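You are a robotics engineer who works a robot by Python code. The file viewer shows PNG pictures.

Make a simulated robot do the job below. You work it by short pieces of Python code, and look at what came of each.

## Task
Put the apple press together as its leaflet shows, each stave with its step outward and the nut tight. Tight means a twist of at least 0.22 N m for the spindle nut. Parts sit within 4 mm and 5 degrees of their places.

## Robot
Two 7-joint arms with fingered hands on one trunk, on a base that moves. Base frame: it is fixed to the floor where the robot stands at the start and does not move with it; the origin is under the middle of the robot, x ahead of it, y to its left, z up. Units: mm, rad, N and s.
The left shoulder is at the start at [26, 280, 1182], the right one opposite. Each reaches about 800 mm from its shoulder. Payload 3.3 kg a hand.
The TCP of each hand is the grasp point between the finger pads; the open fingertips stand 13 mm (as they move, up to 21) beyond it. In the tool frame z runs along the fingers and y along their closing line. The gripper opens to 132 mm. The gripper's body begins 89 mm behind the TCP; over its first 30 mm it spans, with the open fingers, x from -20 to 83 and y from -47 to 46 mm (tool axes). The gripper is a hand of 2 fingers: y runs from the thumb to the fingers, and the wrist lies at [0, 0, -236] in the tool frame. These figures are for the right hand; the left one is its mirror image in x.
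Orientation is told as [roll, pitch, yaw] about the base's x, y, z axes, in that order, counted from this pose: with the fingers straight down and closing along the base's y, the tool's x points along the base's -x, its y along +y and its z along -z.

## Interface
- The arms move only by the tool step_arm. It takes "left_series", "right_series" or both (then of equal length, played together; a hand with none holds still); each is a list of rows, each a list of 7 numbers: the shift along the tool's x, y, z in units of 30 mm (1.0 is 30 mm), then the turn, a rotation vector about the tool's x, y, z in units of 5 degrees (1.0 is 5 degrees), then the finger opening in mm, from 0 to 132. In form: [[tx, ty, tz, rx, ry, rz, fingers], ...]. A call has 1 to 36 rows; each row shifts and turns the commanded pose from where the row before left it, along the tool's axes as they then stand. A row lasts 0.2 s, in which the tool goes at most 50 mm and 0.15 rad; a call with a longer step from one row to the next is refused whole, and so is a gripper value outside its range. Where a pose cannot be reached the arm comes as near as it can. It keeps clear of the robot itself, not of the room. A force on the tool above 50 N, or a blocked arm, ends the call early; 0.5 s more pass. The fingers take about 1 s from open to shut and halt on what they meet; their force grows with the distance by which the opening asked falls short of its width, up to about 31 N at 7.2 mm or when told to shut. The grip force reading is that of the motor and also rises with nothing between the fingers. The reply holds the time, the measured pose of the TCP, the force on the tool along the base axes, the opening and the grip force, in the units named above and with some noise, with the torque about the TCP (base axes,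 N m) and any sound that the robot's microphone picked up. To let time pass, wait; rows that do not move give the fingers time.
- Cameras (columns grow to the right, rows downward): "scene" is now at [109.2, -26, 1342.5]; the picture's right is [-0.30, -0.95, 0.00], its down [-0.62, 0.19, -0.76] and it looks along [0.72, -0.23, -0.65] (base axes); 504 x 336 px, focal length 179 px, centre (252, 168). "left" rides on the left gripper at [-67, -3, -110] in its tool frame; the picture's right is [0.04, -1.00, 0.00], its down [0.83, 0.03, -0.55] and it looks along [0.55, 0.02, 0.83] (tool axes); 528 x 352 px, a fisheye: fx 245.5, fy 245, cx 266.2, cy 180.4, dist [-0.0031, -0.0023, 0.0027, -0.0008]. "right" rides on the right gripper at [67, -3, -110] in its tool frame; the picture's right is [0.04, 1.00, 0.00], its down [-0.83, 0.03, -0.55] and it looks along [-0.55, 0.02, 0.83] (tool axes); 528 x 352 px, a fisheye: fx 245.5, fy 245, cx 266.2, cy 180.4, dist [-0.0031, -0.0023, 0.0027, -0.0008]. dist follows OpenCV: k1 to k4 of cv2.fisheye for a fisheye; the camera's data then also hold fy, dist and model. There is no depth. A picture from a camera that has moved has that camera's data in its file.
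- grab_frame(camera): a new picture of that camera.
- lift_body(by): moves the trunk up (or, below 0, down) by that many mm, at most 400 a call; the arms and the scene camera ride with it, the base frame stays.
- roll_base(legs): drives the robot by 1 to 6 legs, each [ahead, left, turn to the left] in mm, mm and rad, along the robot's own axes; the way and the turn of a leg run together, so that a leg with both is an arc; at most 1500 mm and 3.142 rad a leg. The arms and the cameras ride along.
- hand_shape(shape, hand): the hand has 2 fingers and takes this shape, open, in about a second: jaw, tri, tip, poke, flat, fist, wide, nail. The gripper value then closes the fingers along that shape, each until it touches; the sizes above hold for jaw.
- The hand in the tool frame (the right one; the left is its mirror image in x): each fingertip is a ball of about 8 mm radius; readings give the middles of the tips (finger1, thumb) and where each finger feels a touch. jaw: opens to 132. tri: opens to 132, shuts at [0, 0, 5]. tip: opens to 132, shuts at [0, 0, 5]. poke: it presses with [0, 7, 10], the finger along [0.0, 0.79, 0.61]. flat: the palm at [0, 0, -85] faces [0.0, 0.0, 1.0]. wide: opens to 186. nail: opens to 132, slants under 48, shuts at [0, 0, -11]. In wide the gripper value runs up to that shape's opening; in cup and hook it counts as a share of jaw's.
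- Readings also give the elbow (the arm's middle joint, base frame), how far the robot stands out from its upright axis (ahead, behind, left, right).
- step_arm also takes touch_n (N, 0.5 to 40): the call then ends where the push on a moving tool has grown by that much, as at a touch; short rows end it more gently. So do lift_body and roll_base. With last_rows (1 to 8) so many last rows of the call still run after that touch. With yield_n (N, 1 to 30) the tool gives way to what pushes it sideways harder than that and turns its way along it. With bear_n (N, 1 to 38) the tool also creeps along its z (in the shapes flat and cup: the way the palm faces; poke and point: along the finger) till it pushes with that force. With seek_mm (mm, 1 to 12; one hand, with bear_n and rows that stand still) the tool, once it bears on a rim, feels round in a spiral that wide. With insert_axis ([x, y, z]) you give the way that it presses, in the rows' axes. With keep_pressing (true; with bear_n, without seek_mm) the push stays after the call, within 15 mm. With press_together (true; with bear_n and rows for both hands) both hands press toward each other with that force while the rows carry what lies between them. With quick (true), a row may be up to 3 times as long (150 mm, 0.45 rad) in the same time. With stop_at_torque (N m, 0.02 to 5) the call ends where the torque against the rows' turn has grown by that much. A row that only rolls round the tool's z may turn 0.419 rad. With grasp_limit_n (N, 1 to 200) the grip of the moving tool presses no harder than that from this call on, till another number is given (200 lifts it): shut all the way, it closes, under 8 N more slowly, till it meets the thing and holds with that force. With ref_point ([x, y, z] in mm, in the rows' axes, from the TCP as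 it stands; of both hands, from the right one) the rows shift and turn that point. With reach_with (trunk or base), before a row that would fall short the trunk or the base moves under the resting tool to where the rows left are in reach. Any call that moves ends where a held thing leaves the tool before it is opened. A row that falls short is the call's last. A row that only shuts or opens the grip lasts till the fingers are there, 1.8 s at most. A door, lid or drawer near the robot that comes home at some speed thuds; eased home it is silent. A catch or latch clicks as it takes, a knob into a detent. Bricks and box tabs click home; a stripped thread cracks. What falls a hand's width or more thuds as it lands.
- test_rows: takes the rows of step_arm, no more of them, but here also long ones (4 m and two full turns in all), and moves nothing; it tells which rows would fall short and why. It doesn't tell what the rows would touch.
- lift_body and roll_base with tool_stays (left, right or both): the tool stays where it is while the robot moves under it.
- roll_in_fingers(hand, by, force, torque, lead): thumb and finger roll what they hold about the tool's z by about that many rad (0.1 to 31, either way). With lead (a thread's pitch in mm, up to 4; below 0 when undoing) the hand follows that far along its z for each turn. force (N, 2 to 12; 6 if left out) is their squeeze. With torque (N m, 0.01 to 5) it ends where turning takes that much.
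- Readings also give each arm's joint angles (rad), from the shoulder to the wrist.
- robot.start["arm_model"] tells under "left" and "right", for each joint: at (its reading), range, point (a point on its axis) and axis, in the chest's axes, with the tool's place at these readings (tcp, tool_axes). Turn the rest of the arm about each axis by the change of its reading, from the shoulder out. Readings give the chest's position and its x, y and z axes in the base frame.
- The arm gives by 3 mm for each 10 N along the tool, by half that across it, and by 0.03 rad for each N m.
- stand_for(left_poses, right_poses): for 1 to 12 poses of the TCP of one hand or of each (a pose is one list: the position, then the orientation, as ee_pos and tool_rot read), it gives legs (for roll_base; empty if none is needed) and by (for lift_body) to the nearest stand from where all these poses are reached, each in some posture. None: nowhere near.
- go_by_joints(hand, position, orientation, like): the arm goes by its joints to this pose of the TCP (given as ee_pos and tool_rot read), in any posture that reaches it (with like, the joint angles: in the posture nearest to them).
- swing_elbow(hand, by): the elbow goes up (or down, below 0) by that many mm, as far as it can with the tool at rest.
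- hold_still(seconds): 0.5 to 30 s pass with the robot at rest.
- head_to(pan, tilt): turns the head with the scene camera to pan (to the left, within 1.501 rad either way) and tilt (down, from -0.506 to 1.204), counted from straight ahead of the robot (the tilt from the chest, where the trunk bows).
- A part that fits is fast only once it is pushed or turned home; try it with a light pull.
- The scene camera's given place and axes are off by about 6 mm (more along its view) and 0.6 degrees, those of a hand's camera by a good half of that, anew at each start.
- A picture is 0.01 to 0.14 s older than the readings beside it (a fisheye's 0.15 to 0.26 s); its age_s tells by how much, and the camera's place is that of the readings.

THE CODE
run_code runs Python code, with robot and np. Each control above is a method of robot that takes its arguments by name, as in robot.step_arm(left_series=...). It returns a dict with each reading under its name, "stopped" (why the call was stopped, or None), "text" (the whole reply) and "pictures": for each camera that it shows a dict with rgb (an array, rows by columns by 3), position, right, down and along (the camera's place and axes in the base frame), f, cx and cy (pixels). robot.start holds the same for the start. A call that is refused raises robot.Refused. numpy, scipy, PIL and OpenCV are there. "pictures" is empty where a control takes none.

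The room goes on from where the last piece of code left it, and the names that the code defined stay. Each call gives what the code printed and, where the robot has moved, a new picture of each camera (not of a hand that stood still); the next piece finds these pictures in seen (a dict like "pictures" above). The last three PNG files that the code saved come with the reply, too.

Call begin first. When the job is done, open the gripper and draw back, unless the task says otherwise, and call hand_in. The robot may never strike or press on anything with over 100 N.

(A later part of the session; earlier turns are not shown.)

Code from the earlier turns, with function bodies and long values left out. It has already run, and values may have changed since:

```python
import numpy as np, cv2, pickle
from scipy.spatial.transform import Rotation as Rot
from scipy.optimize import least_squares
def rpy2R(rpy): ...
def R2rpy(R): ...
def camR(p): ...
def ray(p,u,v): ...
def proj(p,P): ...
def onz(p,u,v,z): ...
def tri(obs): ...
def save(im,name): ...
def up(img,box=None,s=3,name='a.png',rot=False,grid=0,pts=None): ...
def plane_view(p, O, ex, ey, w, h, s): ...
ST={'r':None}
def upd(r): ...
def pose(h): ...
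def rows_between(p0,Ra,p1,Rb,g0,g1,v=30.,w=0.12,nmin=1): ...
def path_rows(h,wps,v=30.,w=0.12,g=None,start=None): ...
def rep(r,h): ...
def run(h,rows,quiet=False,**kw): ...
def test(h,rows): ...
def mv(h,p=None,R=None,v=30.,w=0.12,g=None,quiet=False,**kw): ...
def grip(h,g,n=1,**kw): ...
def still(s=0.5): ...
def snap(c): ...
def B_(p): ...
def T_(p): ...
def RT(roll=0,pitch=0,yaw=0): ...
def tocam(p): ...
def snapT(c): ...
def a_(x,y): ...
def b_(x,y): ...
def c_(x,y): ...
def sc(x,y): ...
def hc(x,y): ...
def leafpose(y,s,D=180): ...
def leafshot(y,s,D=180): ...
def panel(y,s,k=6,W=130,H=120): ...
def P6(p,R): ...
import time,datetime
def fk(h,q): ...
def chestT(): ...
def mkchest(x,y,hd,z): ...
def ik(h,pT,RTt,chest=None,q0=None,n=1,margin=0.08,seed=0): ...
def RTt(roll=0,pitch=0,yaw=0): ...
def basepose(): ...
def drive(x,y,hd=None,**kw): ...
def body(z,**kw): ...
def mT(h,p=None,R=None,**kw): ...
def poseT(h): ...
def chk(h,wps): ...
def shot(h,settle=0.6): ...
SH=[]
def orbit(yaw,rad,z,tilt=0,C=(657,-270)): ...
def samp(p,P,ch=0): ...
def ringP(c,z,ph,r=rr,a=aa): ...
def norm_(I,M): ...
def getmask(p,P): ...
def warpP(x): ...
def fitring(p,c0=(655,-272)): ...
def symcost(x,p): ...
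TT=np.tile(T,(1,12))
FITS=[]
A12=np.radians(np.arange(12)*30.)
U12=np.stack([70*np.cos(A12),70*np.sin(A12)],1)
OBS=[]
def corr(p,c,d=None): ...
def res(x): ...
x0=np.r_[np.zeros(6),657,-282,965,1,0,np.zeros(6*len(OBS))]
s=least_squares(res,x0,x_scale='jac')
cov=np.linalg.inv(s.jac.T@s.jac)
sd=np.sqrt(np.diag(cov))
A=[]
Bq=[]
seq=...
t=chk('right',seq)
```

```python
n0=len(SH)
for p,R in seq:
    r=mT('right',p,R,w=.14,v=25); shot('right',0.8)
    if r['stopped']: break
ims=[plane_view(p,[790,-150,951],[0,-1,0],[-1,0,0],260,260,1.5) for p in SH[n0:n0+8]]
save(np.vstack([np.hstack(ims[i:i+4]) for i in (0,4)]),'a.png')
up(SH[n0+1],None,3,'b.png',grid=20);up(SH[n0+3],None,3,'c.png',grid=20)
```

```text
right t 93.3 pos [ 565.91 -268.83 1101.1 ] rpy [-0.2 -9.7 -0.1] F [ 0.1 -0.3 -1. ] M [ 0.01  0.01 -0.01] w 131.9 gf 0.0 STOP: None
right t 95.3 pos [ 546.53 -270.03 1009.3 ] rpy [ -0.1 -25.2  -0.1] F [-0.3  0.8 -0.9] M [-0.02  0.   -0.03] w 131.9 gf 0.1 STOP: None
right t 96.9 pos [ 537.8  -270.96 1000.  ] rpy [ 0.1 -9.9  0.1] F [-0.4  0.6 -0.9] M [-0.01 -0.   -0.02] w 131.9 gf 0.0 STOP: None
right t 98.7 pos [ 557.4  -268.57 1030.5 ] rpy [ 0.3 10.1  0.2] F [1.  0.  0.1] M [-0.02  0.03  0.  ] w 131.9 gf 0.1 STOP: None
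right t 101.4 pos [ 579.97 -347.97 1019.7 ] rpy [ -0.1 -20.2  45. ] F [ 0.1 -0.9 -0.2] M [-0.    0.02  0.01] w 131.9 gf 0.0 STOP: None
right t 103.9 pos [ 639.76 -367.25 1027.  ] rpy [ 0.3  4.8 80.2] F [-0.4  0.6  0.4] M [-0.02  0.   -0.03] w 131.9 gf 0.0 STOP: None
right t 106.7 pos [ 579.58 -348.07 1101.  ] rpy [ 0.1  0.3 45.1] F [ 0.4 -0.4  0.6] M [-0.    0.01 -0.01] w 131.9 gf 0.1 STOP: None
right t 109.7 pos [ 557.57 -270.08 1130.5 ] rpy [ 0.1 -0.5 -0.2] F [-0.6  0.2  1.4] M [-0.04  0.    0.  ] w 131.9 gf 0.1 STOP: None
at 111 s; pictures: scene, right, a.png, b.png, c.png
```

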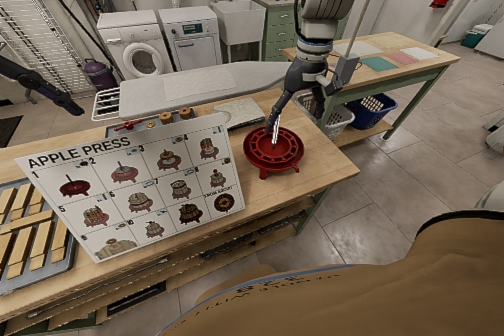

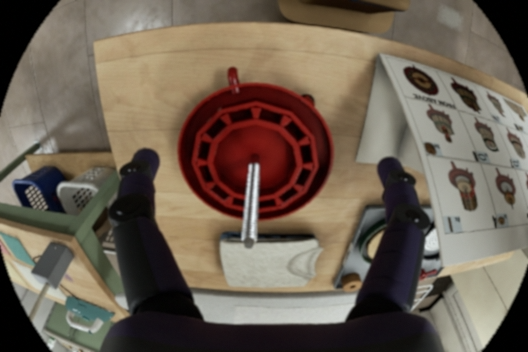

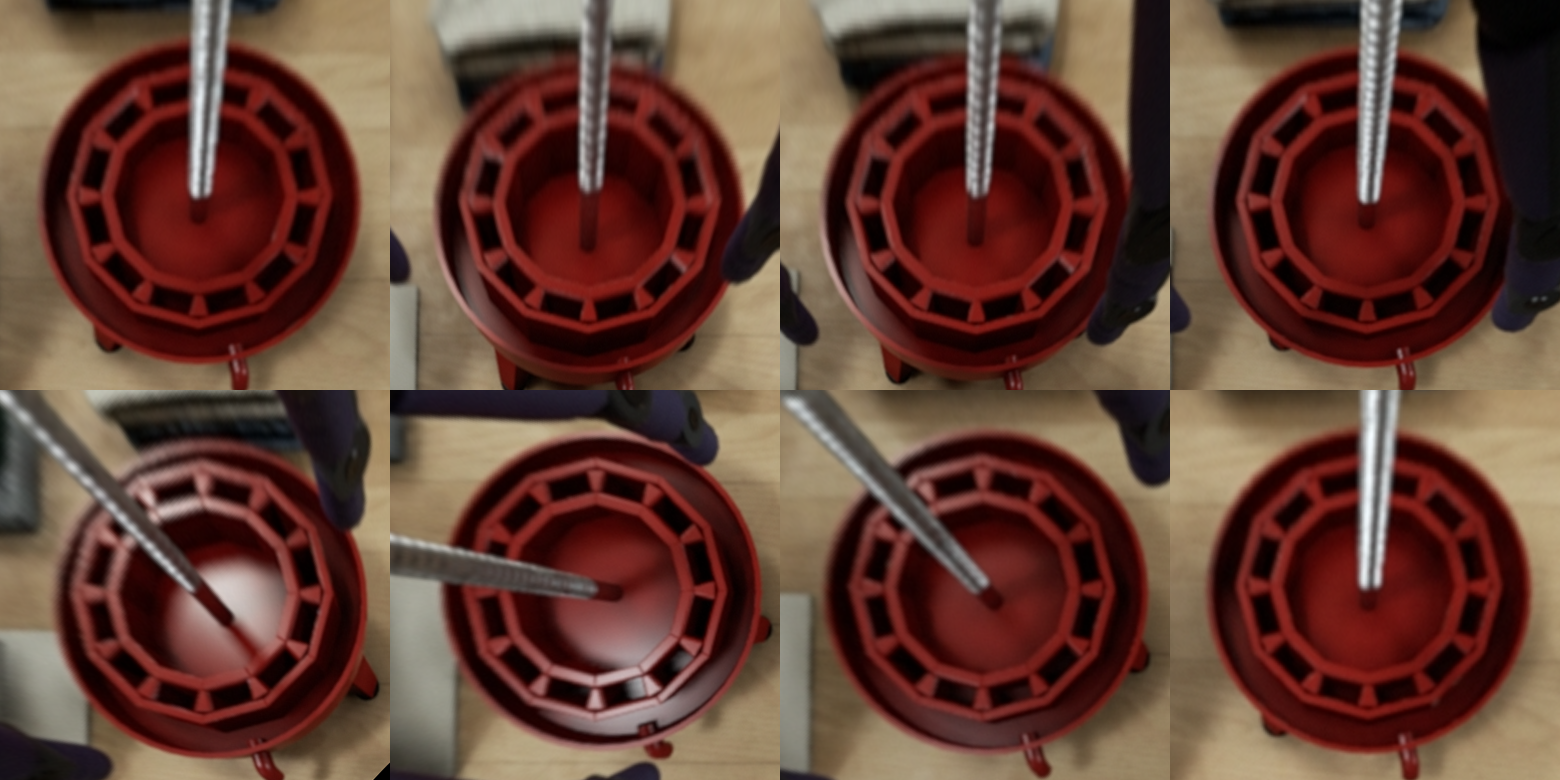

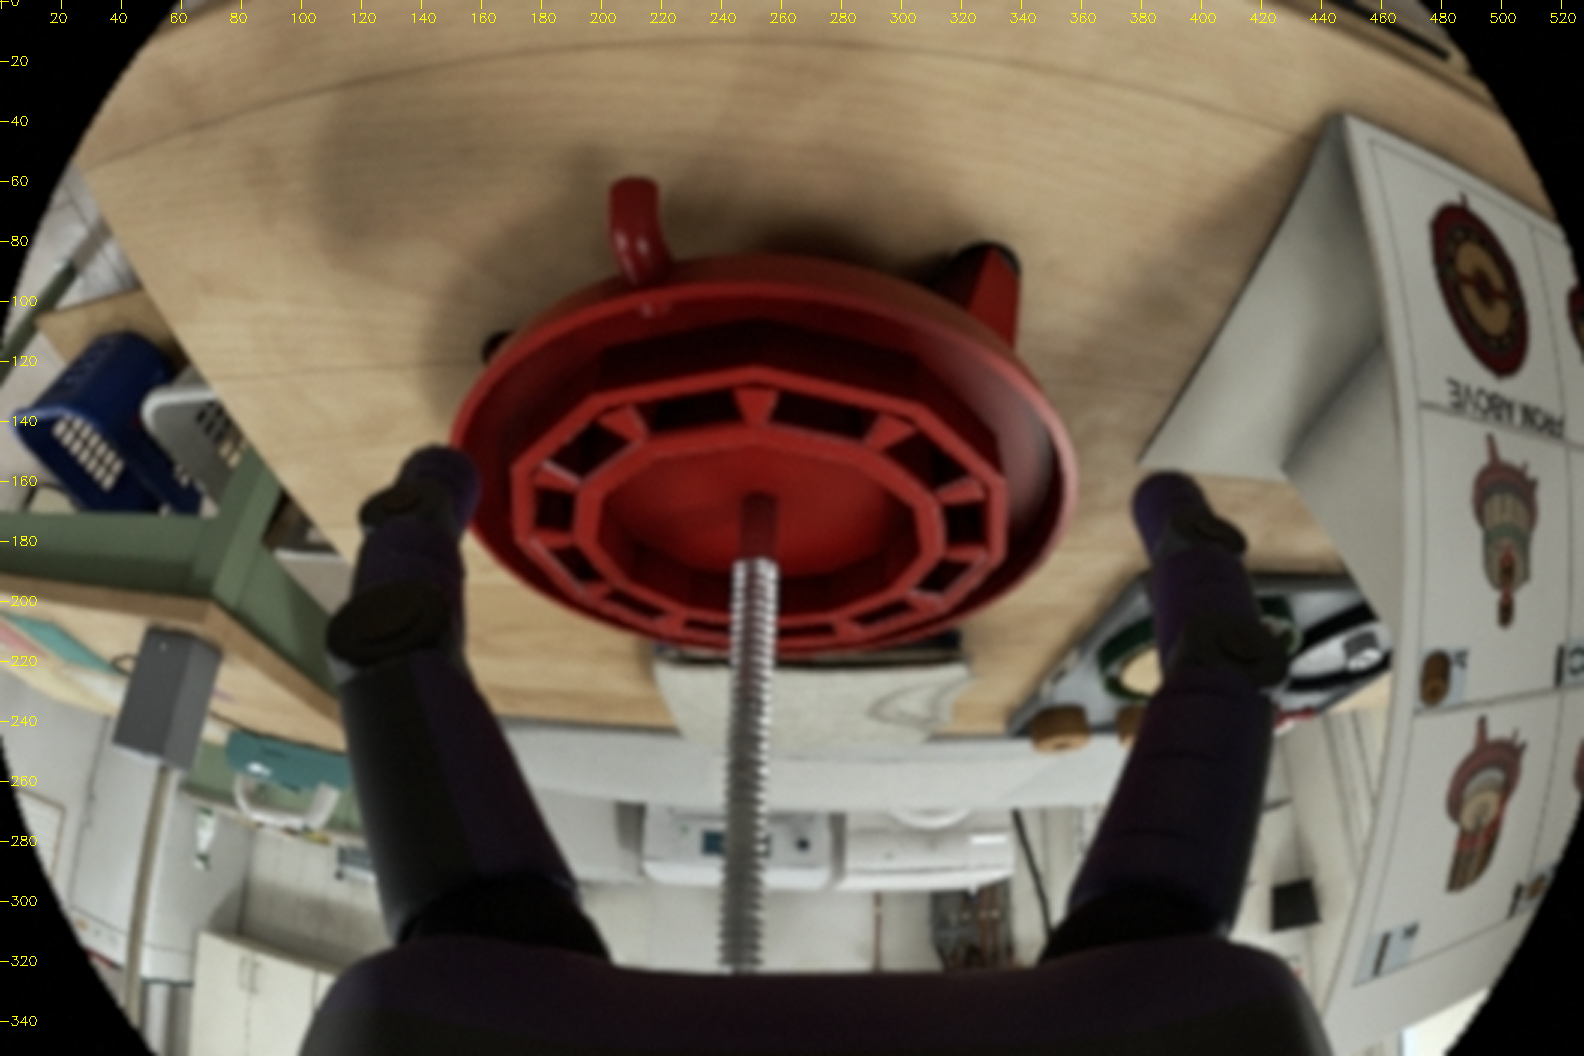

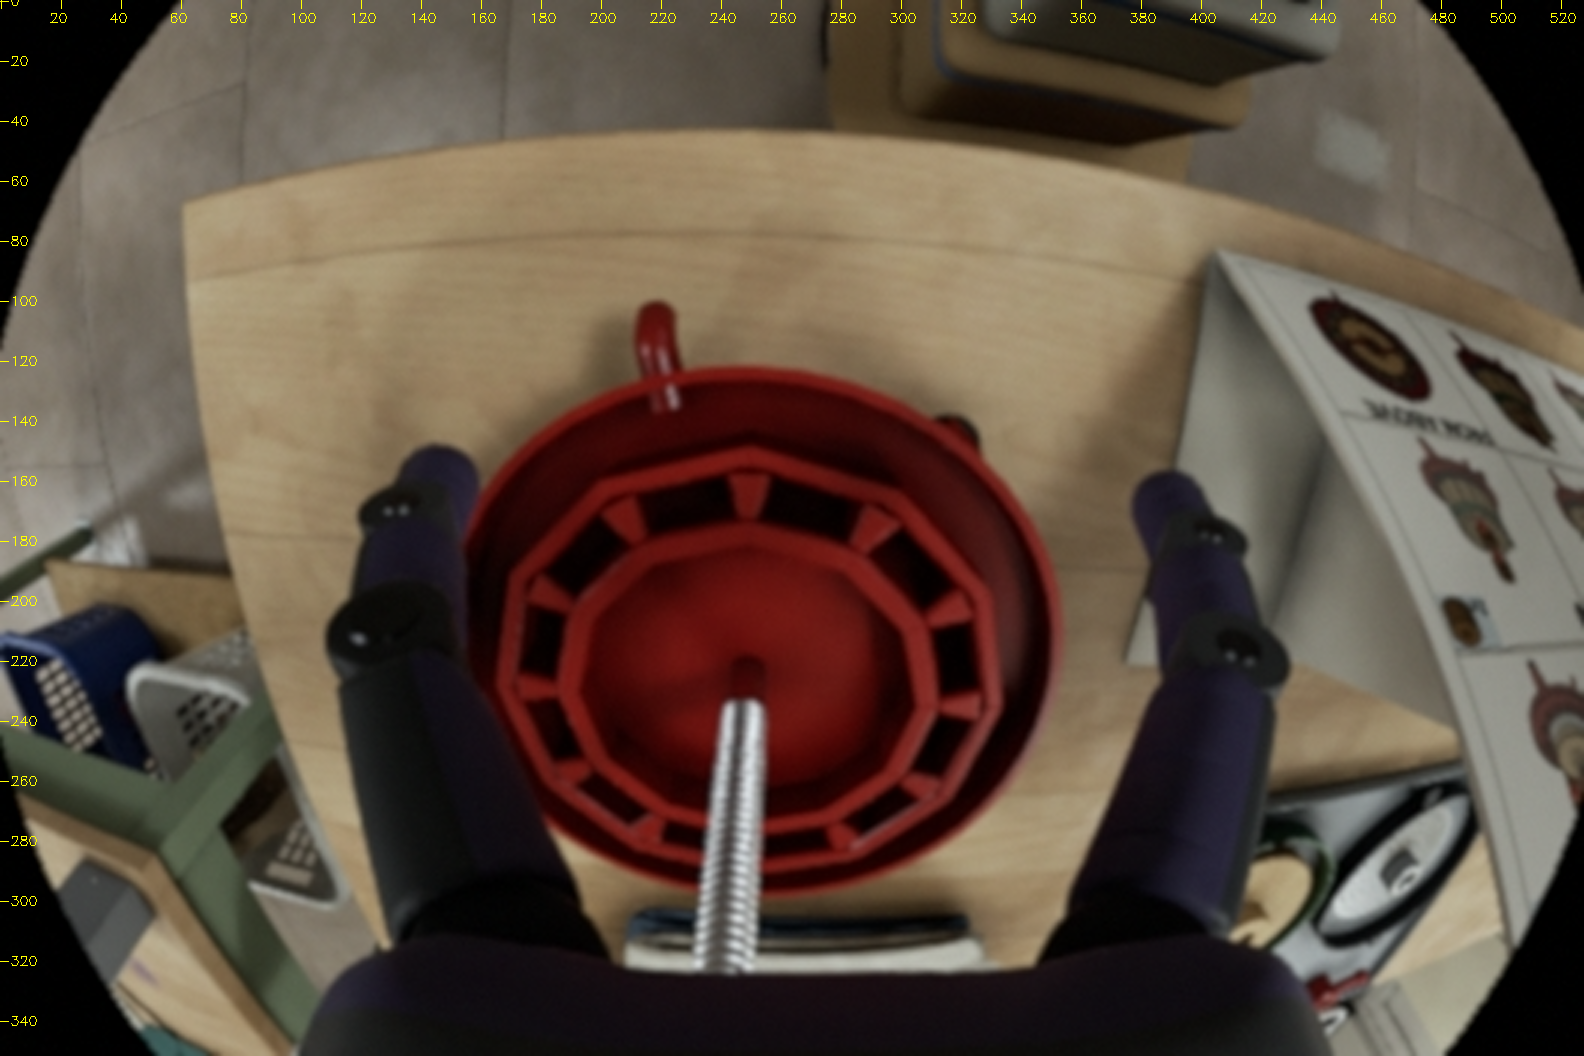

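```python
CAL={'right':s.x[:6].copy(),'left':np.zeros(6)}
rr,aa=np.meshgrid(np.arange(56,93,.75),np.radians(np.arange(0,360,.75)),indexing='ij')
ZR=951.3
def warpP(x,z=None):
    u=rr*np.cos(aa);v=rr*np.sin(aa)
    return np.stack([x[0]+(1+x[2])*u+x[3]*v,x[1]+x[4]*u+(1+x[5])*v,np.full_like(u,ZR)],-1)
def mktemplate(ps,c):
    num=0;den=0
    for p in ps:
        P=warpP([c[0],c[1],0,0,0,0]);M=getmask(p,P);L=norm_(samp(p,P),M)
        num=num+(L*M).reshape(len(rr),12,-1).sum(1);den=den+M.reshape(len(rr),12,-1).sum(1)
    return num/np.maximum(den,1)
def refine(p,x):
    x=np.array(x,float)
    for it in range(2):
        M=getmask(p,warpP(x))
        f=lambda d:((norm_(samp(p,warpP(x+d*[1,1,.01,.01,.01,.01])),M)-TT)*M).ravel()
        s=least_squares(f,np.zeros(6),jac=lambda d:np.stack([(f(d+.15*e)-f(d-.15*e))/.3 for e in np.eye(6)],1),loss='soft_l1',f_scale=.1); x=x+s.x*[1,1,.01,.01,.01,.01]
    return x,np.sqrt((s.fun**2).sum()/M.sum())
C0=np.array([660.1,-283.5])
for rnd in range(2):
    CS=[corr(p,CAL['right']) for p in SH]
    T=mktemplate([CS[i] for i in(0,1,3,4,5,6,10,12)],C0); TT=np.tile(T,(1,12))
    OBS=[]
    for p in CS:
        x,e=refine(p,[*C0,0,0,0,0])
        if rnd: print(np.round(x*[1,1,100,100,100,100],2),round(e,3))
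        u,v=U12.T; P=np.stack([x[0]+(1+x[2])*u+x[3]*v,x[1]+x[4]*u+(1+x[5])*v,np.full(12,ZR)],1); OBS.append(proj(p,P))
    x0=np.r_[CAL['right'],*C0,ZR,1,0,np.zeros(6*len(OBS))]
    s=least_squares(res,x0,x_scale='jac'); cov=np.linalg.inv(s.jac.T@s.jac); sd=np.sqrt(np.diag(cov))
    print('cam',s.x[:3],np.degrees(s.x[3:6]),sd[:3],np.degrees(sd[3:6])); print('ring',s.x[6:10],np.degrees(s.x[10]),sd[6:11]); print(np.sqrt((s.fun**2).mean()))
    CAL['right']=s.x[:6].copy(); C0=s.x[6:8].copy(); ZR=s.x[8]
print(np.mean([p['Rt'].T@(p['position']-p['tcp']) for p in SH],0),np.std([p['Rt'].T@(p['position']-p['tcp']) for p in SH],0))
p=corr(SH[n0+3],CAL['right'])
tips=p['tcp']+np.array(ST['r']['right_fingertips'])@p['Rt'].T
print(proj(p,tips),proj(SH[n0+3],tips))
```

```text
cam [-3.56  3.46 -5.52] [0.26 0.29 0.07] [0.79 0.64 1.02] [0.07 0.16 0.18]
ring [ 660.37 -283.8   950.53    1.  ] 0.21186323555691375 [0.21 0.2  0.85 0.   0.  ]
0.3580193392505975
[ 661.09 -283.66    0.33   -0.26   -0.11   -0.23] 0.122
[ 659.57 -283.45    0.07   -0.08   -0.23   -0.38] 0.121
[ 661.06 -282.85   -0.17   -0.22   -0.13   -0.09] 0.151
[ 661.03 -283.54    0.47   -0.05   -0.24   -0.23] 0.127
[ 661.13 -284.24    0.21   -0.1    -0.11   -0.1 ] 0.116
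[ 660.32 -283.94    0.15   -0.06   -0.01    0.17] 0.118
[ 659.68 -283.74    0.23   -0.21   -0.05   -0.09] 0.117
[ 659.6  -283.63    0.17   -0.07   -0.35   -0.53] 0.166
[ 660.7  -284.05    0.31    0.23   -0.33   -0.53] 0.195
[ 659.61 -283.82    0.03   -0.07    0.36   -0.29] 0.159
[ 661.05 -282.44   -0.37   -0.06   -0.04   -0.42] 0.145
[ 659.54 -284.59    0.23    0.12    0.05   -0.64] 0.183
[ 659.67 -283.91    0.08   -0.21   -0.2    -0.49] 0.132
[ 661.42 -284.66   -0.21   -0.22   -0.11   -0.04] 0.15
[ 659.82 -285.08   -0.17   -0.18   -0.06   -0.37] 0.217
[ 660.09 -283.39   -0.21    0.28   -0.13   -0.37] 0.207
[ 660.   -283.94   -0.21   -0.04   -0.17   -0.24] 0.206
[ 659.39 -283.85   -0.5    -0.27    0.37   -0.18] 0.238
[ 660.11 -283.55    0.36    0.01   -0.22    0.1 ] 0.242
[ 661.19 -284.42    0.29   -0.09   -0.21   -0.06] 0.173
[ 661.41 -284.13   -0.09   -0.     -0.28   -0.15] 0.131
cam [-3.52  3.52 -5.45] [0.27 0.28 0.07] [0.8  0.65 1.02] [0.07 0.16 0.18]
ring [ 660.36 -283.8   950.56    1.  ] -0.014676059441872313 [0.21 0.2  0.85 0.   0.  ]
0.34884098545976155
[  66.7    -2.37 -109.94] [0.76 0.81 0.82]
[[387.89 167.28]
 [148.01 158.  ]] [[388.45 171.63]
 [139.96 162.1 ]]
at 111 s; pictures: none, as the robot has not moved
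```

```python
MNT={'right':(np.array([66.8,-2.6,-110.]),Rot.from_matrix([p['Rt'].T@camR(p) for p in SH]).mean().as_matrix())}
Mx=np.diag([-1.,1,1]); Rm=MNT['right'][1]
MNT['left']=(np.array([-66.8,-2.6,-110.]),Mx@Rm@np.diag([-1.,1,1]))
print(MNT['left'][1].T, np.std([Rot.from_matrix(Rm.T@p['Rt'].T@camR(p)).as_rotvec() for p in SH],0)*57.3)
def toolcam(h,c=None):
    p=dict(SH[0]); p['position']=MNT[h][0]; p['right'],p['down'],p['along']=MNT[h][1].T
    return corr(p,CAL[h] if c is None else c)
tips=np.array([[0,73.8,4.7],[0.3,-73.9,5.3]]); tipobs=np.array([[389.5,168.5],[146,161]])
res2=lambda x: np.r_[res(x),((proj(toolcam('right',x[:6]),tips)-tipobs)/.8).ravel()]
s=least_squares(res2,s.x,x_scale='jac'); cov=np.linalg.inv(s.jac.T@s.jac); sd=np.sqrt(np.diag(cov))
print('cam',s.x[:3],np.degrees(s.x[3:6]),sd[:3],np.degrees(sd[3:6])); print('ring',s.x[6:10],np.degrees(s.x[10]),sd[6:11]); print(s.fun[-4:])
CAL['right']=s.x[:6].copy(); C0=s.x[6:8].copy(); ZR=s.x[8]
CS=[corr(p,CAL['right'],d) for p,d in zip(SH,s.x[11:].reshape(-1,6))]
# averaged socket in its own axes
ims=[]
for p in [CS[i] for i in (0,1,3,4,5,6,10,12,16)]:
    for k in range(12):
        a=np.radians(15+30*k); er=np.array([np.cos(a),np.sin(a),0]); et=np.array([-np.sin(a),np.cos(a),0])
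        ims.append(plane_view(p,np.r_[C0,ZR]+er*115+et*25,-et,-er,50,70,12))
im=np.median(ims,0).astype(np.uint8); im=np.clip(im*1.6,0,255).astype(np.uint8).copy()
for r_ in range(50,115,5): cv2.putText(im,str(r_),(0,(115-r_)*12+4),0,.4,(255,255,0),1); cv2.line(im,(25,(115-r_)*12),(40,(115-r_)*12),(255,255,0))
for t_ in range(-20,21,5): cv2.putText(im,str(t_),((25-t_)*12-8,830),0,.4,(255,255,0),1); cv2.line(im,((25-t_)*12,805),((25-t_)*12,815),(255,255,0))
save(im,'a.png')
R_=np.median(ims,0)[...,0]
print('radial',[(round(115-j/12,1),int(R_[j,250:350].mean())) for j in range(300,750,6)])
print('tang',[(round(25-i/12,1),int(R_[470:520,i].mean())) for i in range(60,546,6) if abs(25-i/12)>11])
# side views of spindle
v=[plane_view(CS[i],[C0[0],C0[1]+25,1120],[0,-1,0],[0,0,-1],50,230,4) for i in (2,13,14,15,20)]
im=np.hstack(v).copy()
for z in range(900,1120,10): cv2.putText(im,str(z),(0,(1120-z)*4+4),0,.4,(255,255,0),1); cv2.line(im,(35,(1120-z)*4),(60,(1120-z)*4),(255,255,0))
save(im,'b.png')
```

```text
[[ 0.04 -1.    0.  ]
 [ 0.83  0.03 -0.55]
 [ 0.55  0.02  0.83]] [0.04 0.09 0.06]
cam [-2.67  2.34 -3.79] [0.22 0.11 0.26] [0.56 0.36 0.59] [0.06 0.12 0.13]
ring [ 660.36 -283.78  949.04    1.  ] -0.26012354152444456 [0.21 0.2  0.55 0.   0.  ]
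[-0.11  0.02  0.95 -1.31]
radial [(90.0, 59), (89.5, 63), (89.0, 66), (88.5, 72), (88.0, 78), (87.5, 86), (87.0, 93), (86.5, 101), (86.0, 107), (85.5, 113), (85.0, 116), (84.5, 119), (84.0, 119), (83.5, 118), (83.0, 116), (82.5, 112), (82.0, 107), (81.5, 100), (81.0, 91), (80.5, 82), (80.0, 72), (79.5, 62), (79.0, 52), (78.5, 44), (78.0, 37), (77.5, 32), (77.0, 27), (76.5, 24), (76.0, 22), (75.5, 20), (75.0, 18), (74.5, 18), (74.0, 18), (73.5, 17), (73.0, 16), (72.5, 16), (72.0, 17), (71.5, 17), (71.0, 17), (70.5, 18), (70.0, 19), (69.5, 20), (69.0, 22), (68.5, 25), (68.0, 30), (67.5, 36), (67.0, 44), (66.5, 53), (66.0, 63), (65.5, 74), (65.0, 85), (64.5, 95), (64.0, 104), (63.5, 111), (63.0, 117), (62.5, 121), (62.0, 124), (61.5, 125), (61.0, 125), (60.5, 125), (60.0, 125), (59.5, 123), (59.0, 120), (58.5, 116), (58.0, 111), (57.5, 104), (57.0, 97), (56.5, 88), (56.0, 80), (55.5, 71), (55.0, 65), (54.5, 60), (54.0, 57), (53.5, 56), (53.0, 55)]
tang [(20.0, 124), (19.5, 124), (19.0, 124), (18.5, 124), (18.0, 124), (17.5, 123), (17.0, 121), (16.5, 118), (16.0, 113), (15.5, 107), (15.0, 98), (14.5, 89), (14.0, 78), (13.5, 67), (13.0, 57), (12.5, 48), (12.0, 40), (11.5, 33), (-11.5, 21), (-12.0, 25), (-12.5, 30), (-13.0, 38), (-13.5, 46), (-14.0, 56), (-14.5, 67), (-15.0, 78), (-15.5, 88), (-16.0, 98), (-16.5, 106), (-17.0, 112), (-17.5, 117), (-18.0, 121), (-18.5, 123), (-19.0, 124), (-19.5, 124), (-20.0, 124)]
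at 111 s; pictures: a.png, b.png
```

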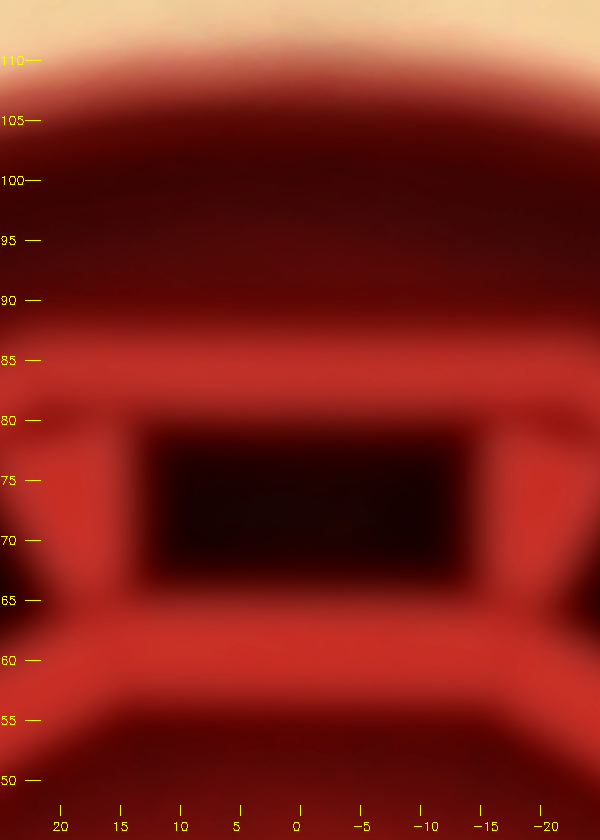

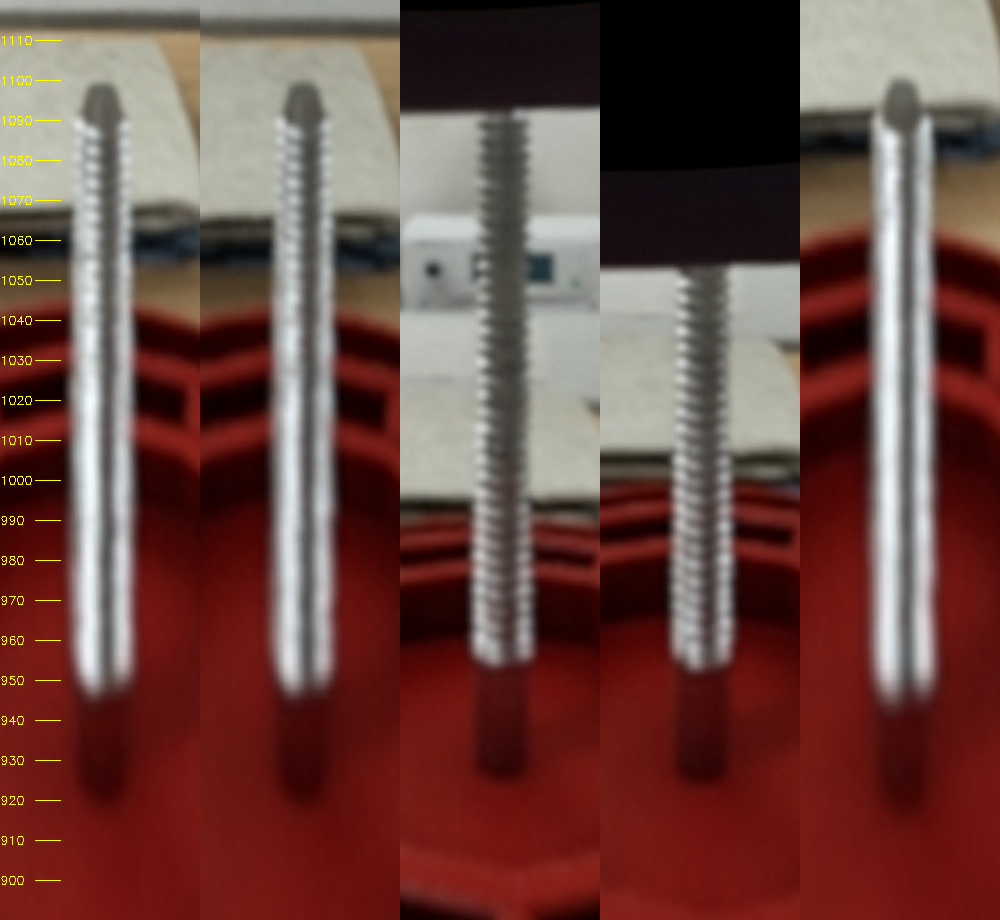

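```python
def tpose(p):
    h=p['h']; Rt=camR(p)@MNT[h][1].T; Rt=Rot.from_matrix(Rt).as_matrix(); return p['position']-Rt@MNT[h][0],Rt
def shot(h,settle=0.6):
    if settle: still(settle)
    p=snapT(h); p['h']=h; p['tcp'],p['Rt']=tpose(p); SH.append(p); return corr(p,CAL[h])
def pose(h):
    p=robot.grab_frame(camera=h)['pictures'][h]; p=dict(p); p['h']=h; return tpose(p)
t0=time.time(); print(poseT('right'),time.time()-t0)
def best(h,p,R,ch,n=25):
    o=[x for x in ik(h,p,R,ch,n=n) if x[0]<1]
    return o
for z in (1300,1350):
  for P_ in ([900,30,915],[900,200,915],[1085,-20,915],[1085,240,915]):
    for tilt in (-20,-35):
        ch=mkchest(235,P_[1]-130,90,z)
        o=best('right',P_,RTt(0,tilt,0),ch,12)
        o.sort(key=lambda x:-x[2][3][2])
        print(z,P_,tilt,len(o),(o[0][1],o[0][2][3],o[0][2][5]) if o else '')
```

```text
(array([ 558.91, -269.5 , 1130.55]), array([[-1.  ,  0.  ,  0.01],
       [ 0.  ,  1.  , -0.  ],
       [-0.01, -0.  , -1.  ]])) 1.1001410484313965
1300 [900, 30, 915] -20 4 (array([ 2.76,  1.11,  2.25,  1.94, -0.34, -0.27,  1.86]), array([ 785.78,  -21.34, 1397.41]), array([ 819.21,   30.  , 1137.11]))
1300 [900, 30, 915] -35 5 (array([-1.07,  2.31, -0.59,  2.08, -0.2 , -0.66,  2.31]), array([ 741.16,   94.93, 1369.22]), array([ 764.53,   29.96, 1108.94]))
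1300 [900, 200, 915] -20 4 (array([ 2.76,  1.11,  2.25,  1.94, -0.34, -0.27,  1.86]), array([ 785.78,  148.66, 1397.41]), array([ 819.21,  200.  , 1137.11]))
1300 [900, 200, 915] -35 5 (array([-1.07,  2.31, -0.59,  2.08, -0.2 , -0.66,  2.31]), array([ 741.16,  264.93, 1369.22]), array([ 764.53,  199.96, 1108.94]))
1300 [1085, -20, 915] -20 8 (array([-1.07,  1.84, -0.51,  0.93, -0.07,  0.43,  1.77]), array([ 800.02,  -60.46, 1309.8 ]), array([1004.01,  -20.19, 1137.2 ]))
1300 [1085, -20, 915] -35 8 (array([ 2.52,  1.36,  2.49,  1.24, -0.33, -0.12,  1.59]), array([ 803.86,  -84.17, 1323.91]), array([ 949.42,  -20.24, 1108.7 ]))
1300 [1085, 240, 915] -20 8 (array([-1.07,  1.84, -0.51,  0.93, -0.07,  0.43,  1.77]), array([ 800.02,  199.54, 1309.8 ]), array([1004.01,  239.81, 1137.2 ]))
1300 [1085, 240, 915] -35 8 (array([ 2.52,  1.36,  2.49,  1.24, -0.33, -0.12,  1.59]), array([ 803.86,  175.83, 1323.91]), array([ 949.42,  239.76, 1108.7 ]))
1350 [900, 30, 915] -20 5 (array([-1.07,  2.15, -0.64,  1.83,  0.03, -0.3 ,  2.06]), array([ 768.2 ,   60.42, 1401.  ]), array([ 819.22,   29.96, 1137.3 ]))
1350 [900, 30, 915] -35 8 (array([-1.07,  1.91, -0.25,  1.92, -0.53, -0.74,  2.09]), array([ 792.67,   13.59, 1369.91]), array([ 764.53,   29.98, 1108.69]))
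1350 [900, 200, 915] -20 5 (array([-1.07,  2.15, -0.64,  1.83,  0.03, -0.3 ,  2.06]), array([ 768.2 ,  230.42, 1401.  ]), array([ 819.22,  199.96, 1137.3 ]))
1350 [900, 200, 915] -35 8 (array([-1.07,  1.91, -0.25,  1.92, -0.53, -0.74,  2.09]), array([ 792.67,  183.59, 1369.91]), array([ 764.53,  199.98, 1108.69]))
1350 [1085, -20, 915] -20 3 (array([ 0.67,  1.05,  1.55,  0.15,  0.78, -0.61, -2.34]), array([ 782.5 ,  -52.81, 1257.8 ]), array([1004.44,  -19.85, 1137.09]))
1350 [1085, -20, 915] -35 9 (array([-0.62,  1.4 , -0.08,  1.02, -0.58, -0.31,  1.03]), array([ 801.9 , -136.16, 1291.17]), array([ 949.45,  -20.07, 1108.64]))
1350 [1085, 240, 915] -20 3 (array([ 0.67,  1.05,  1.55,  0.15,  0.78, -0.61, -2.34]), array([ 782.5 ,  207.19, 1257.8 ]), array([1004.44,  240.15, 1137.09]))
1350 [1085, 240, 915] -35 9 (array([-0.62,  1.4 , -0.08,  1.02, -0.58, -0.31,  1.03]), array([ 801.9 ,  123.84, 1291.17]), array([ 949.45,  239.93, 1108.64]))
at 111 s; pictures: none, as the robot has not moved
```

```python
def pose_read(h):
    r=ST['r']; return np.array(r[h+'_ee_pos'],float), rpy2R(r[h+'_tool_rot'])
def pose_cam(h):
    p=dict(robot.grab_frame(camera=h)['pictures'][h]); p['h']=h; return tpose(p)
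FINE=[False]
def pose(h): return pose_cam(h) if FINE[0] else pose_read(h)
qc=np.array([2.5,.5,-2.3,1.4,-.8,.5,1.])
for hd,bx in ((60,185),(75,195),(90,235)):
  for dy in (100,250):
    for P_ in ([900,30,915],[1085,-20,915]):
        ch=mkchest(bx,P_[1]-dy,hd,1300)
        e,q,pts=ik('right',P_,RTt(0,-30,0),ch,q0=qc)[0]
        print(hd,dy,P_,round(e,1),q,pts[1],pts[3])
```

```text
60 100 [900, 30, 915] 0.0 [ 1.74  0.85 -2.47  1.42 -0.86 -0.31  1.65] [ 438.87 -191.49 1300.79] [ 721.54 -117.43 1314.38]
60 100 [1085, -20, 915] 46.0 [ 1.4   0.68 -2.49  0.41 -0.53  0.3   1.31] [ 438.87 -241.49 1300.78] [ 682.72 -111.4  1204.94]
60 250 [900, 30, 915] 0.3 [ 1.42  0.24 -2.49  0.39 -0.91  0.24  1.55] [ 438.87 -341.49 1300.79] [ 624.51 -124.41 1237.64]
60 250 [1085, -20, 915] 110.2 [ 1.32  0.38 -2.49  0.11 -0.55  0.42  1.43] [ 438.87 -391.49 1300.79] [ 672.19 -223.99 1245.29]
75 100 [900, 30, 915] 0.0 [ 1.91  1.43 -2.48  1.74 -1.   -0.57  1.59] [ 471.66 -121.65 1300.79] [ 763.83 -136.16 1298.98]
75 100 [1085, -20, 915] 0.1 [ 1.36  1.05 -2.47  0.49 -0.54  0.32  1.28] [ 471.66 -171.65 1300.78] [ 746.8   -88.78 1245.98]
75 250 [900, 30, 915] 0.2 [ 1.7   0.84 -2.46  1.25 -0.94 -0.2   1.79] [ 471.66 -271.65 1300.79] [ 724.17 -124.04 1305.9 ]
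75 250 [1085, -20, 915] 55.9 [ 1.24  0.68 -2.49  0.11 -0.57  0.48  1.43] [ 471.66 -321.65 1300.78] [ 712.46 -167.28 1239.44]
90 100 [900, 30, 915] 0.3 [ 1.8   2.07 -2.19  2.03 -1.21 -0.8   1.5 ] [ 515.6   -48.28 1300.79] [ 782.16 -160.48 1256.86]
90 100 [1085, -20, 915] 0.0 [ 2.1   1.92 -2.32  1.07 -0.88 -0.39  0.7 ] [ 515.6   -98.29 1300.8 ] [ 796.6  -156.18 1243.67]
90 250 [900, 30, 915] 0.0 [ 1.89  1.38 -2.49  1.69 -1.13 -0.51  1.89] [ 515.6  -198.29 1300.79] [ 798.41 -123.51 1301.96]
90 250 [1085, -20, 915] 0.2 [ 1.45  1.19 -2.49  0.65 -0.65  0.2   1.42] [ 515.6  -248.28 1300.79] [ 779.63 -127.91 1263.72]
at 111 s; pictures: none, as the robot has not moved
```

```python
print(chk('right',[([560,-300,1220],RTt())]))
mT('right',[560,-300,1220],RTt())
body(1300)
drive(120,-100,0); drive(120,-100,90)
print(ST['r']['stands out'],poseT('right')[0],poseT('left')[0])
robot.head_to(pan=-1.2,tilt=0.9)
```

```text
every row is in reach
right t 112.5 pos [ 561.  -298.9 1219.9] rpy [0.1 0.2 0.3] F [-0.5 -0.2  0.7] M [0.   0.04 0.01] w 131.9 gf 0.1 STOP: None
chest [ 176.21   17.31 1298.6 ] STOP None
base [ 123.4 -106.3    0.1] STOP None
base [118.7 -97.9  90.3] STOP None
[522.0, 307.0, 341.0, 467.0] [ 434.67  291.35 1238.7 ] [ -76.67  331.29 1267.5 ]
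at 121 s; pictures: scene, right, left
```

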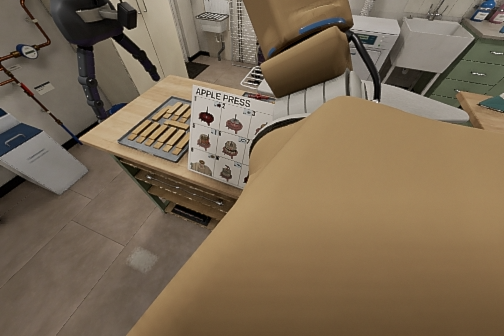

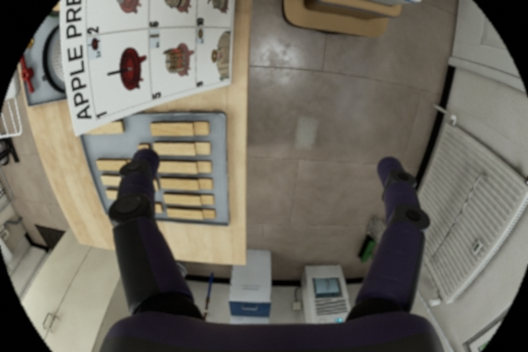

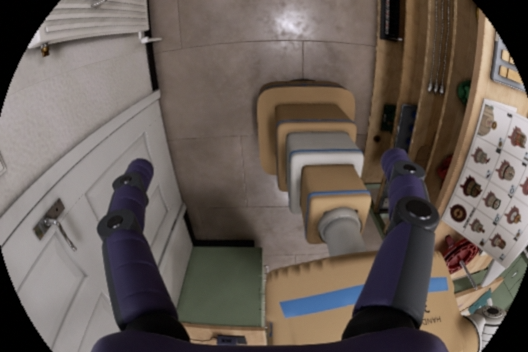

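```python
l3=tocam(seen['left'])
up(l3,(150,0,528,352),4,'a.png',grid=20)
print('base edge',onz(l3,356,110,200),onz(l3,258,110,200))
print('shelf',[onz(l3,375,60,z) for z in (100,150,200)])
print('cab',onz(l3,262,248,0),onz(l3,190,246,0),'door wall',onz(l3,160,90,0))
```

```text
base edge [376.02  36.05 200.  ] [-127.42   37.86  200.  ]
shelf [array([501.68, 298.71, 100.  ]), array([479.16, 302.68, 150.  ]), array([456.64, 306.66, 200.  ])]
cab [ -169.66 -1207.88     0.  ] [ -804.97 -1186.28    -0.  ] door wall [-713.45  153.49    0.  ]
at 121 s; pictures: a.png
```

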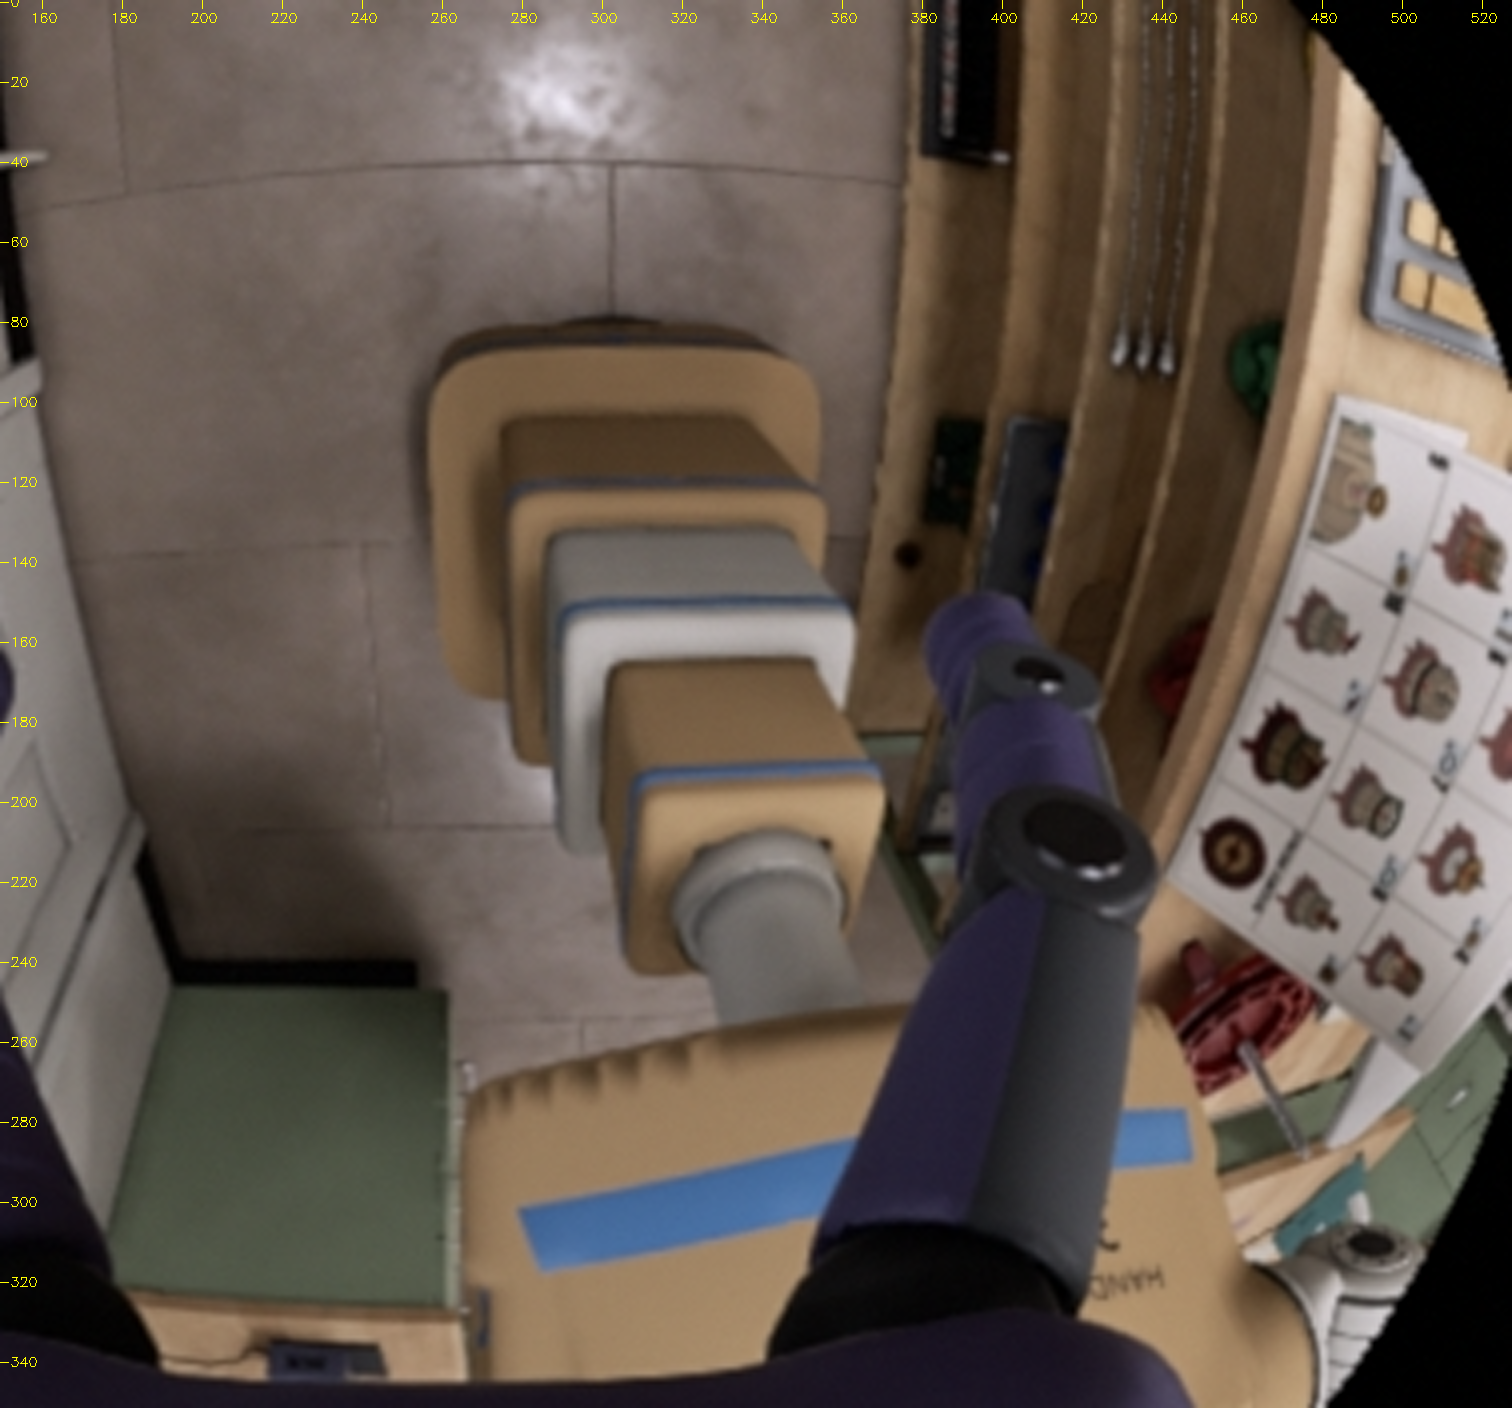

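```python
drive(228,-100,90)
print(ST['r']['right_joint angles'],poseT('right')[0],T_(ST['r']['right_elbow']))
seq=[([700,150,1230],RTt(0,0,45)),([850,100,1220],RTt(0,0,0)),([900,100,1100],RTt(0,0,0))]
print(chk('right',seq))
```

```text
base [ 226.3 -103.9   90.2] STOP None
[2.583, 0.461, -2.33, 1.538, -1.463, 0.864, 0.768] [ 546.11  290.23 1239.5 ] [ 616.31   86.43 1517.3 ]
right hand would fall short: row 2, 3, 4, 5 (row 2: joint 3, 5 at its end (1 is at the shoulder); short by 93.0 mm and 0.349 rad; another posture of the arm reaches the last pose; with reach_with the robot looks for a place from which the rows are in reach)
at 123 s; pictures: scene, right, left
```

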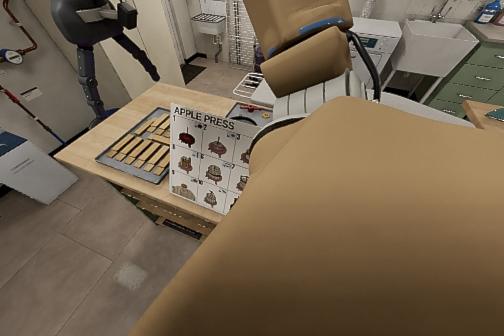

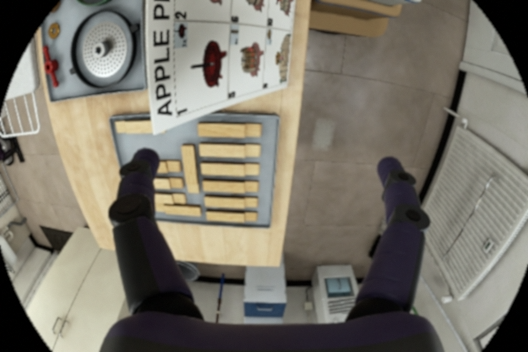

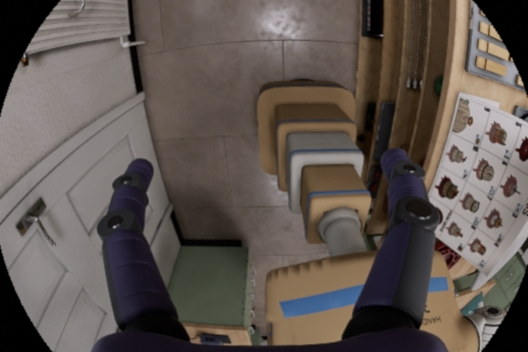

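```python
def shoulder(h):
    c,Rc=chestT(); return c+Rc@[15.7,280 if h=='left' else -280,0]
def arc(h,b,rad,z,tilt):
    s=shoulder(h); a=np.radians(b); return ([s[0]+rad*np.cos(a),s[1]+rad*np.sin(a),z],RTt(0,tilt,b))
seq=[arc('right',80,540,1205,-35),arc('right',60,540,1205,-35),arc('right',45,540,1205,-35),arc('right',30,540,1200,-35),([960,150,1100],RTt(0,-15,10)),([900,130,1050],RTt(0,0,0))]
print(chk('right',seq))
q=ST['r']['right_joint angles']
for p,R in seq:
    e,q,pts=ik('right',p,R,q0=q,margin=0.01)[0]; print(np.round(p),round(e,1),q,pts[3])
```

```text
right hand would fall short: row 6, 7, 8 (row 6: joint 3, 5 at its end (1 is at the shoulder); short by 124.0 mm and 0.227 rad; another posture of the arm reaches the last pose; with reach_with the robot looks for a place from which the rows are in reach)
[ 603.  455. 1205.] 0.0 [ 2.4   0.65 -2.31  1.58 -1.04  0.1   1.05] [ 668.44  104.44 1463.55]
[ 779.  390. 1205.] 0.1 [ 2.57  0.94 -2.48  1.54 -1.2   0.02  0.98] [ 734.56   43.07 1441.22]
[ 891.  305. 1205.] 0.0 [ 2.8   1.19 -2.56  1.49 -1.42 -0.13  0.88] [ 773.74  -12.15 1405.42]
[ 976.  193. 1200.] 53.7 [ 2.96  1.38 -2.56  1.09 -1.46 -0.31  0.54] [ 792.31  -39.49 1362.45]
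[ 960  150 1100] 39.9 [ 2.36  1.21 -2.56  0.75 -1.46  0.17  0.84] [ 780.65   12.41 1361.3 ]
[ 900  130 1050] 53.8 [ 2.49  1.44 -2.56  1.17 -1.46  0.14  1.24] [ 775.29   33.41 1349.72]
at 123 s; pictures: scene
```

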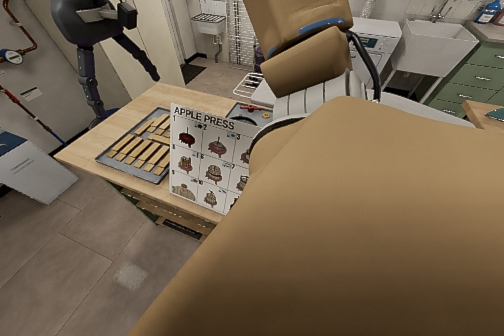

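```python
def simpath(h,seq,ch=None,q=None,margin=0.03,verbose=True,start=None):
    q=np.array(ST['r'][h+'_joint angles']) if q is None else q; out=[]
    p0,Ra=start if start is not None else (poseT(h) if ch is None else (np.array(seq[0][0],float),seq[0][1]))
    for p,R in seq:
        p=np.array(p,float); rv=Rot.from_matrix(Ra.T@R).as_rotvec(); n=int(max(np.linalg.norm(p-p0)/40,np.linalg.norm(rv)/.2))+1; em=0
        for i in range(1,n+1):
            e,q,pts=ik(h,p0+(p-p0)*i/n,Ra@Rot.from_rotvec(rv*i/n).as_matrix(),ch,q0=q,margin=margin)[0]; em=max(em,e)
        p0,Ra=p,R; out.append((em,q,pts))
        if verbose: print(np.round(p),'err',round(em,1),q,'elb',pts[3].round())
    return out
for zc,tilt in((1300,-55),(1360,-50),(1400,-40)):
    ch=mkchest(227,-104,90,zc); print(zc,tilt)
    seq=[arc('right',b,580,1205,tilt) for b in(80,60,45,30,15)]+[([1000,50,1100],RTt(0,-30,10)),([900,50,1050],RTt(0,-15,0)),([900,50,915],RTt(0,-30,0))]
    simpath('right',seq,ch)
```

```text
1300 -55
[ 610.  494. 1205.] err 0.0 [ 2.3   0.76 -2.33  1.75 -0.81 -0.39  1.06] elb [ 692.   99. 1437.]
[ 799.  425. 1205.] err 0.0 [ 2.49  1.09 -2.48  1.73 -0.95 -0.45  0.97] elb [ 758.   25. 1407.]
[ 919.  333. 1205.] err 0.0 [ 2.78  1.41 -2.53  1.69 -1.19 -0.6   0.82] elb [ 793.  -39. 1350.]
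[1011.  213. 1205.] err 15.7 [ 2.94  1.85 -2.16  1.61 -1.44 -0.96  0.43] elb [ 794.  -78. 1241.]
[1069.   73. 1205.] err 27.4 [ 2.94  2.12 -1.7   1.64 -1.44 -1.25  0.05] elb [ 770. -104. 1174.]
[1000.   50. 1100.] err 85.9 [ 2.94  2.39 -1.77  1.71 -1.44 -1.3   0.11] elb [ 726. -115. 1110.]
[ 900.   50. 1050.] err 143.9 [ 2.94  2.54 -1.98  1.78 -1.44 -1.37  0.44] elb [ 695. -116. 1078.]
[900.  50. 915.] err 118.2 [ 2.94  2.54 -2.24  1.61 -1.44 -1.45  0.65] elb [ 692. -110. 1075.]
1360 -50
[ 610.  494. 1205.] err 0.0 [ 2.17  0.74 -2.34  1.7  -0.75 -0.37  1.04] elb [ 688.  117. 1475.]
[ 799.  425. 1205.] err 0.0 [ 2.35  1.09 -2.49  1.68 -0.86 -0.43  0.97] elb [ 757.   40. 1451.]
[ 919.  333. 1205.] err 0.0 [ 2.61  1.42 -2.54  1.65 -1.08 -0.56  0.81] elb [ 793.  -33. 1400.]
[1011.  213. 1205.] err 0.1 [ 2.83  1.84 -2.2   1.57 -1.44 -0.88  0.53] elb [ 794.  -83. 1303.]
[1069.   73. 1205.] err 0.1 [ 2.21  2.   -1.56  1.58 -1.44 -0.88  0.54] elb [ 784. -158. 1304.]
[1000.   50. 1100.] err 0.2 [ 1.75  1.96 -1.59  1.62 -1.44 -0.51  0.97] elb [ 788. -165. 1345.]
[ 900.   50. 1050.] err 0.1 [ 1.42  1.89 -1.54  1.81 -1.44 -0.24  1.49] elb [ 793. -145. 1371.]
[900.  50. 915.] err 0.1 [ 1.23  1.6  -2.1   1.78 -0.78 -0.67  1.7 ] elb [ 799.  -73. 1342.]
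1400 -40
[ 610.  494. 1205.] err 0.1 [ 2.1   0.66 -2.35  1.52 -0.78 -0.16  1.02] elb [ 670.  137. 1506.]
[ 799.  425. 1205.] err 0.0 [ 2.25  1.   -2.49  1.51 -0.86 -0.21  0.96] elb [ 743.   66. 1491.]
[ 919.  333. 1205.] err 0.1 [ 2.45  1.3  -2.54  1.48 -1.04 -0.32  0.83] elb [ 784.   -6. 1457.]
[1011.  213. 1205.] err 0.1 [ 2.81  1.72 -2.36  1.38 -1.39 -0.68  0.55] elb [ 798.  -71. 1371.]
[1069.   73. 1205.] err 0.1 [ 2.13  1.92 -1.59  1.37 -1.43 -0.73  0.52] elb [ 791. -143. 1362.]
[1000.   50. 1100.] err 0.1 [ 2.1   2.02 -1.88  1.57 -1.41 -0.65  0.86] elb [ 782. -165. 1342.]
[ 900.   50. 1050.] err 0.0 [ 1.86  1.9  -1.96  1.74 -1.44 -0.37  1.41] elb [ 792. -145. 1370.]
[900.  50. 915.] err 0.2 [ 1.42  1.43 -2.53  1.66 -0.57 -0.62  1.79] elb [ 794.  -29. 1369.]
at 123 s; pictures: none, as the robot has not moved
```

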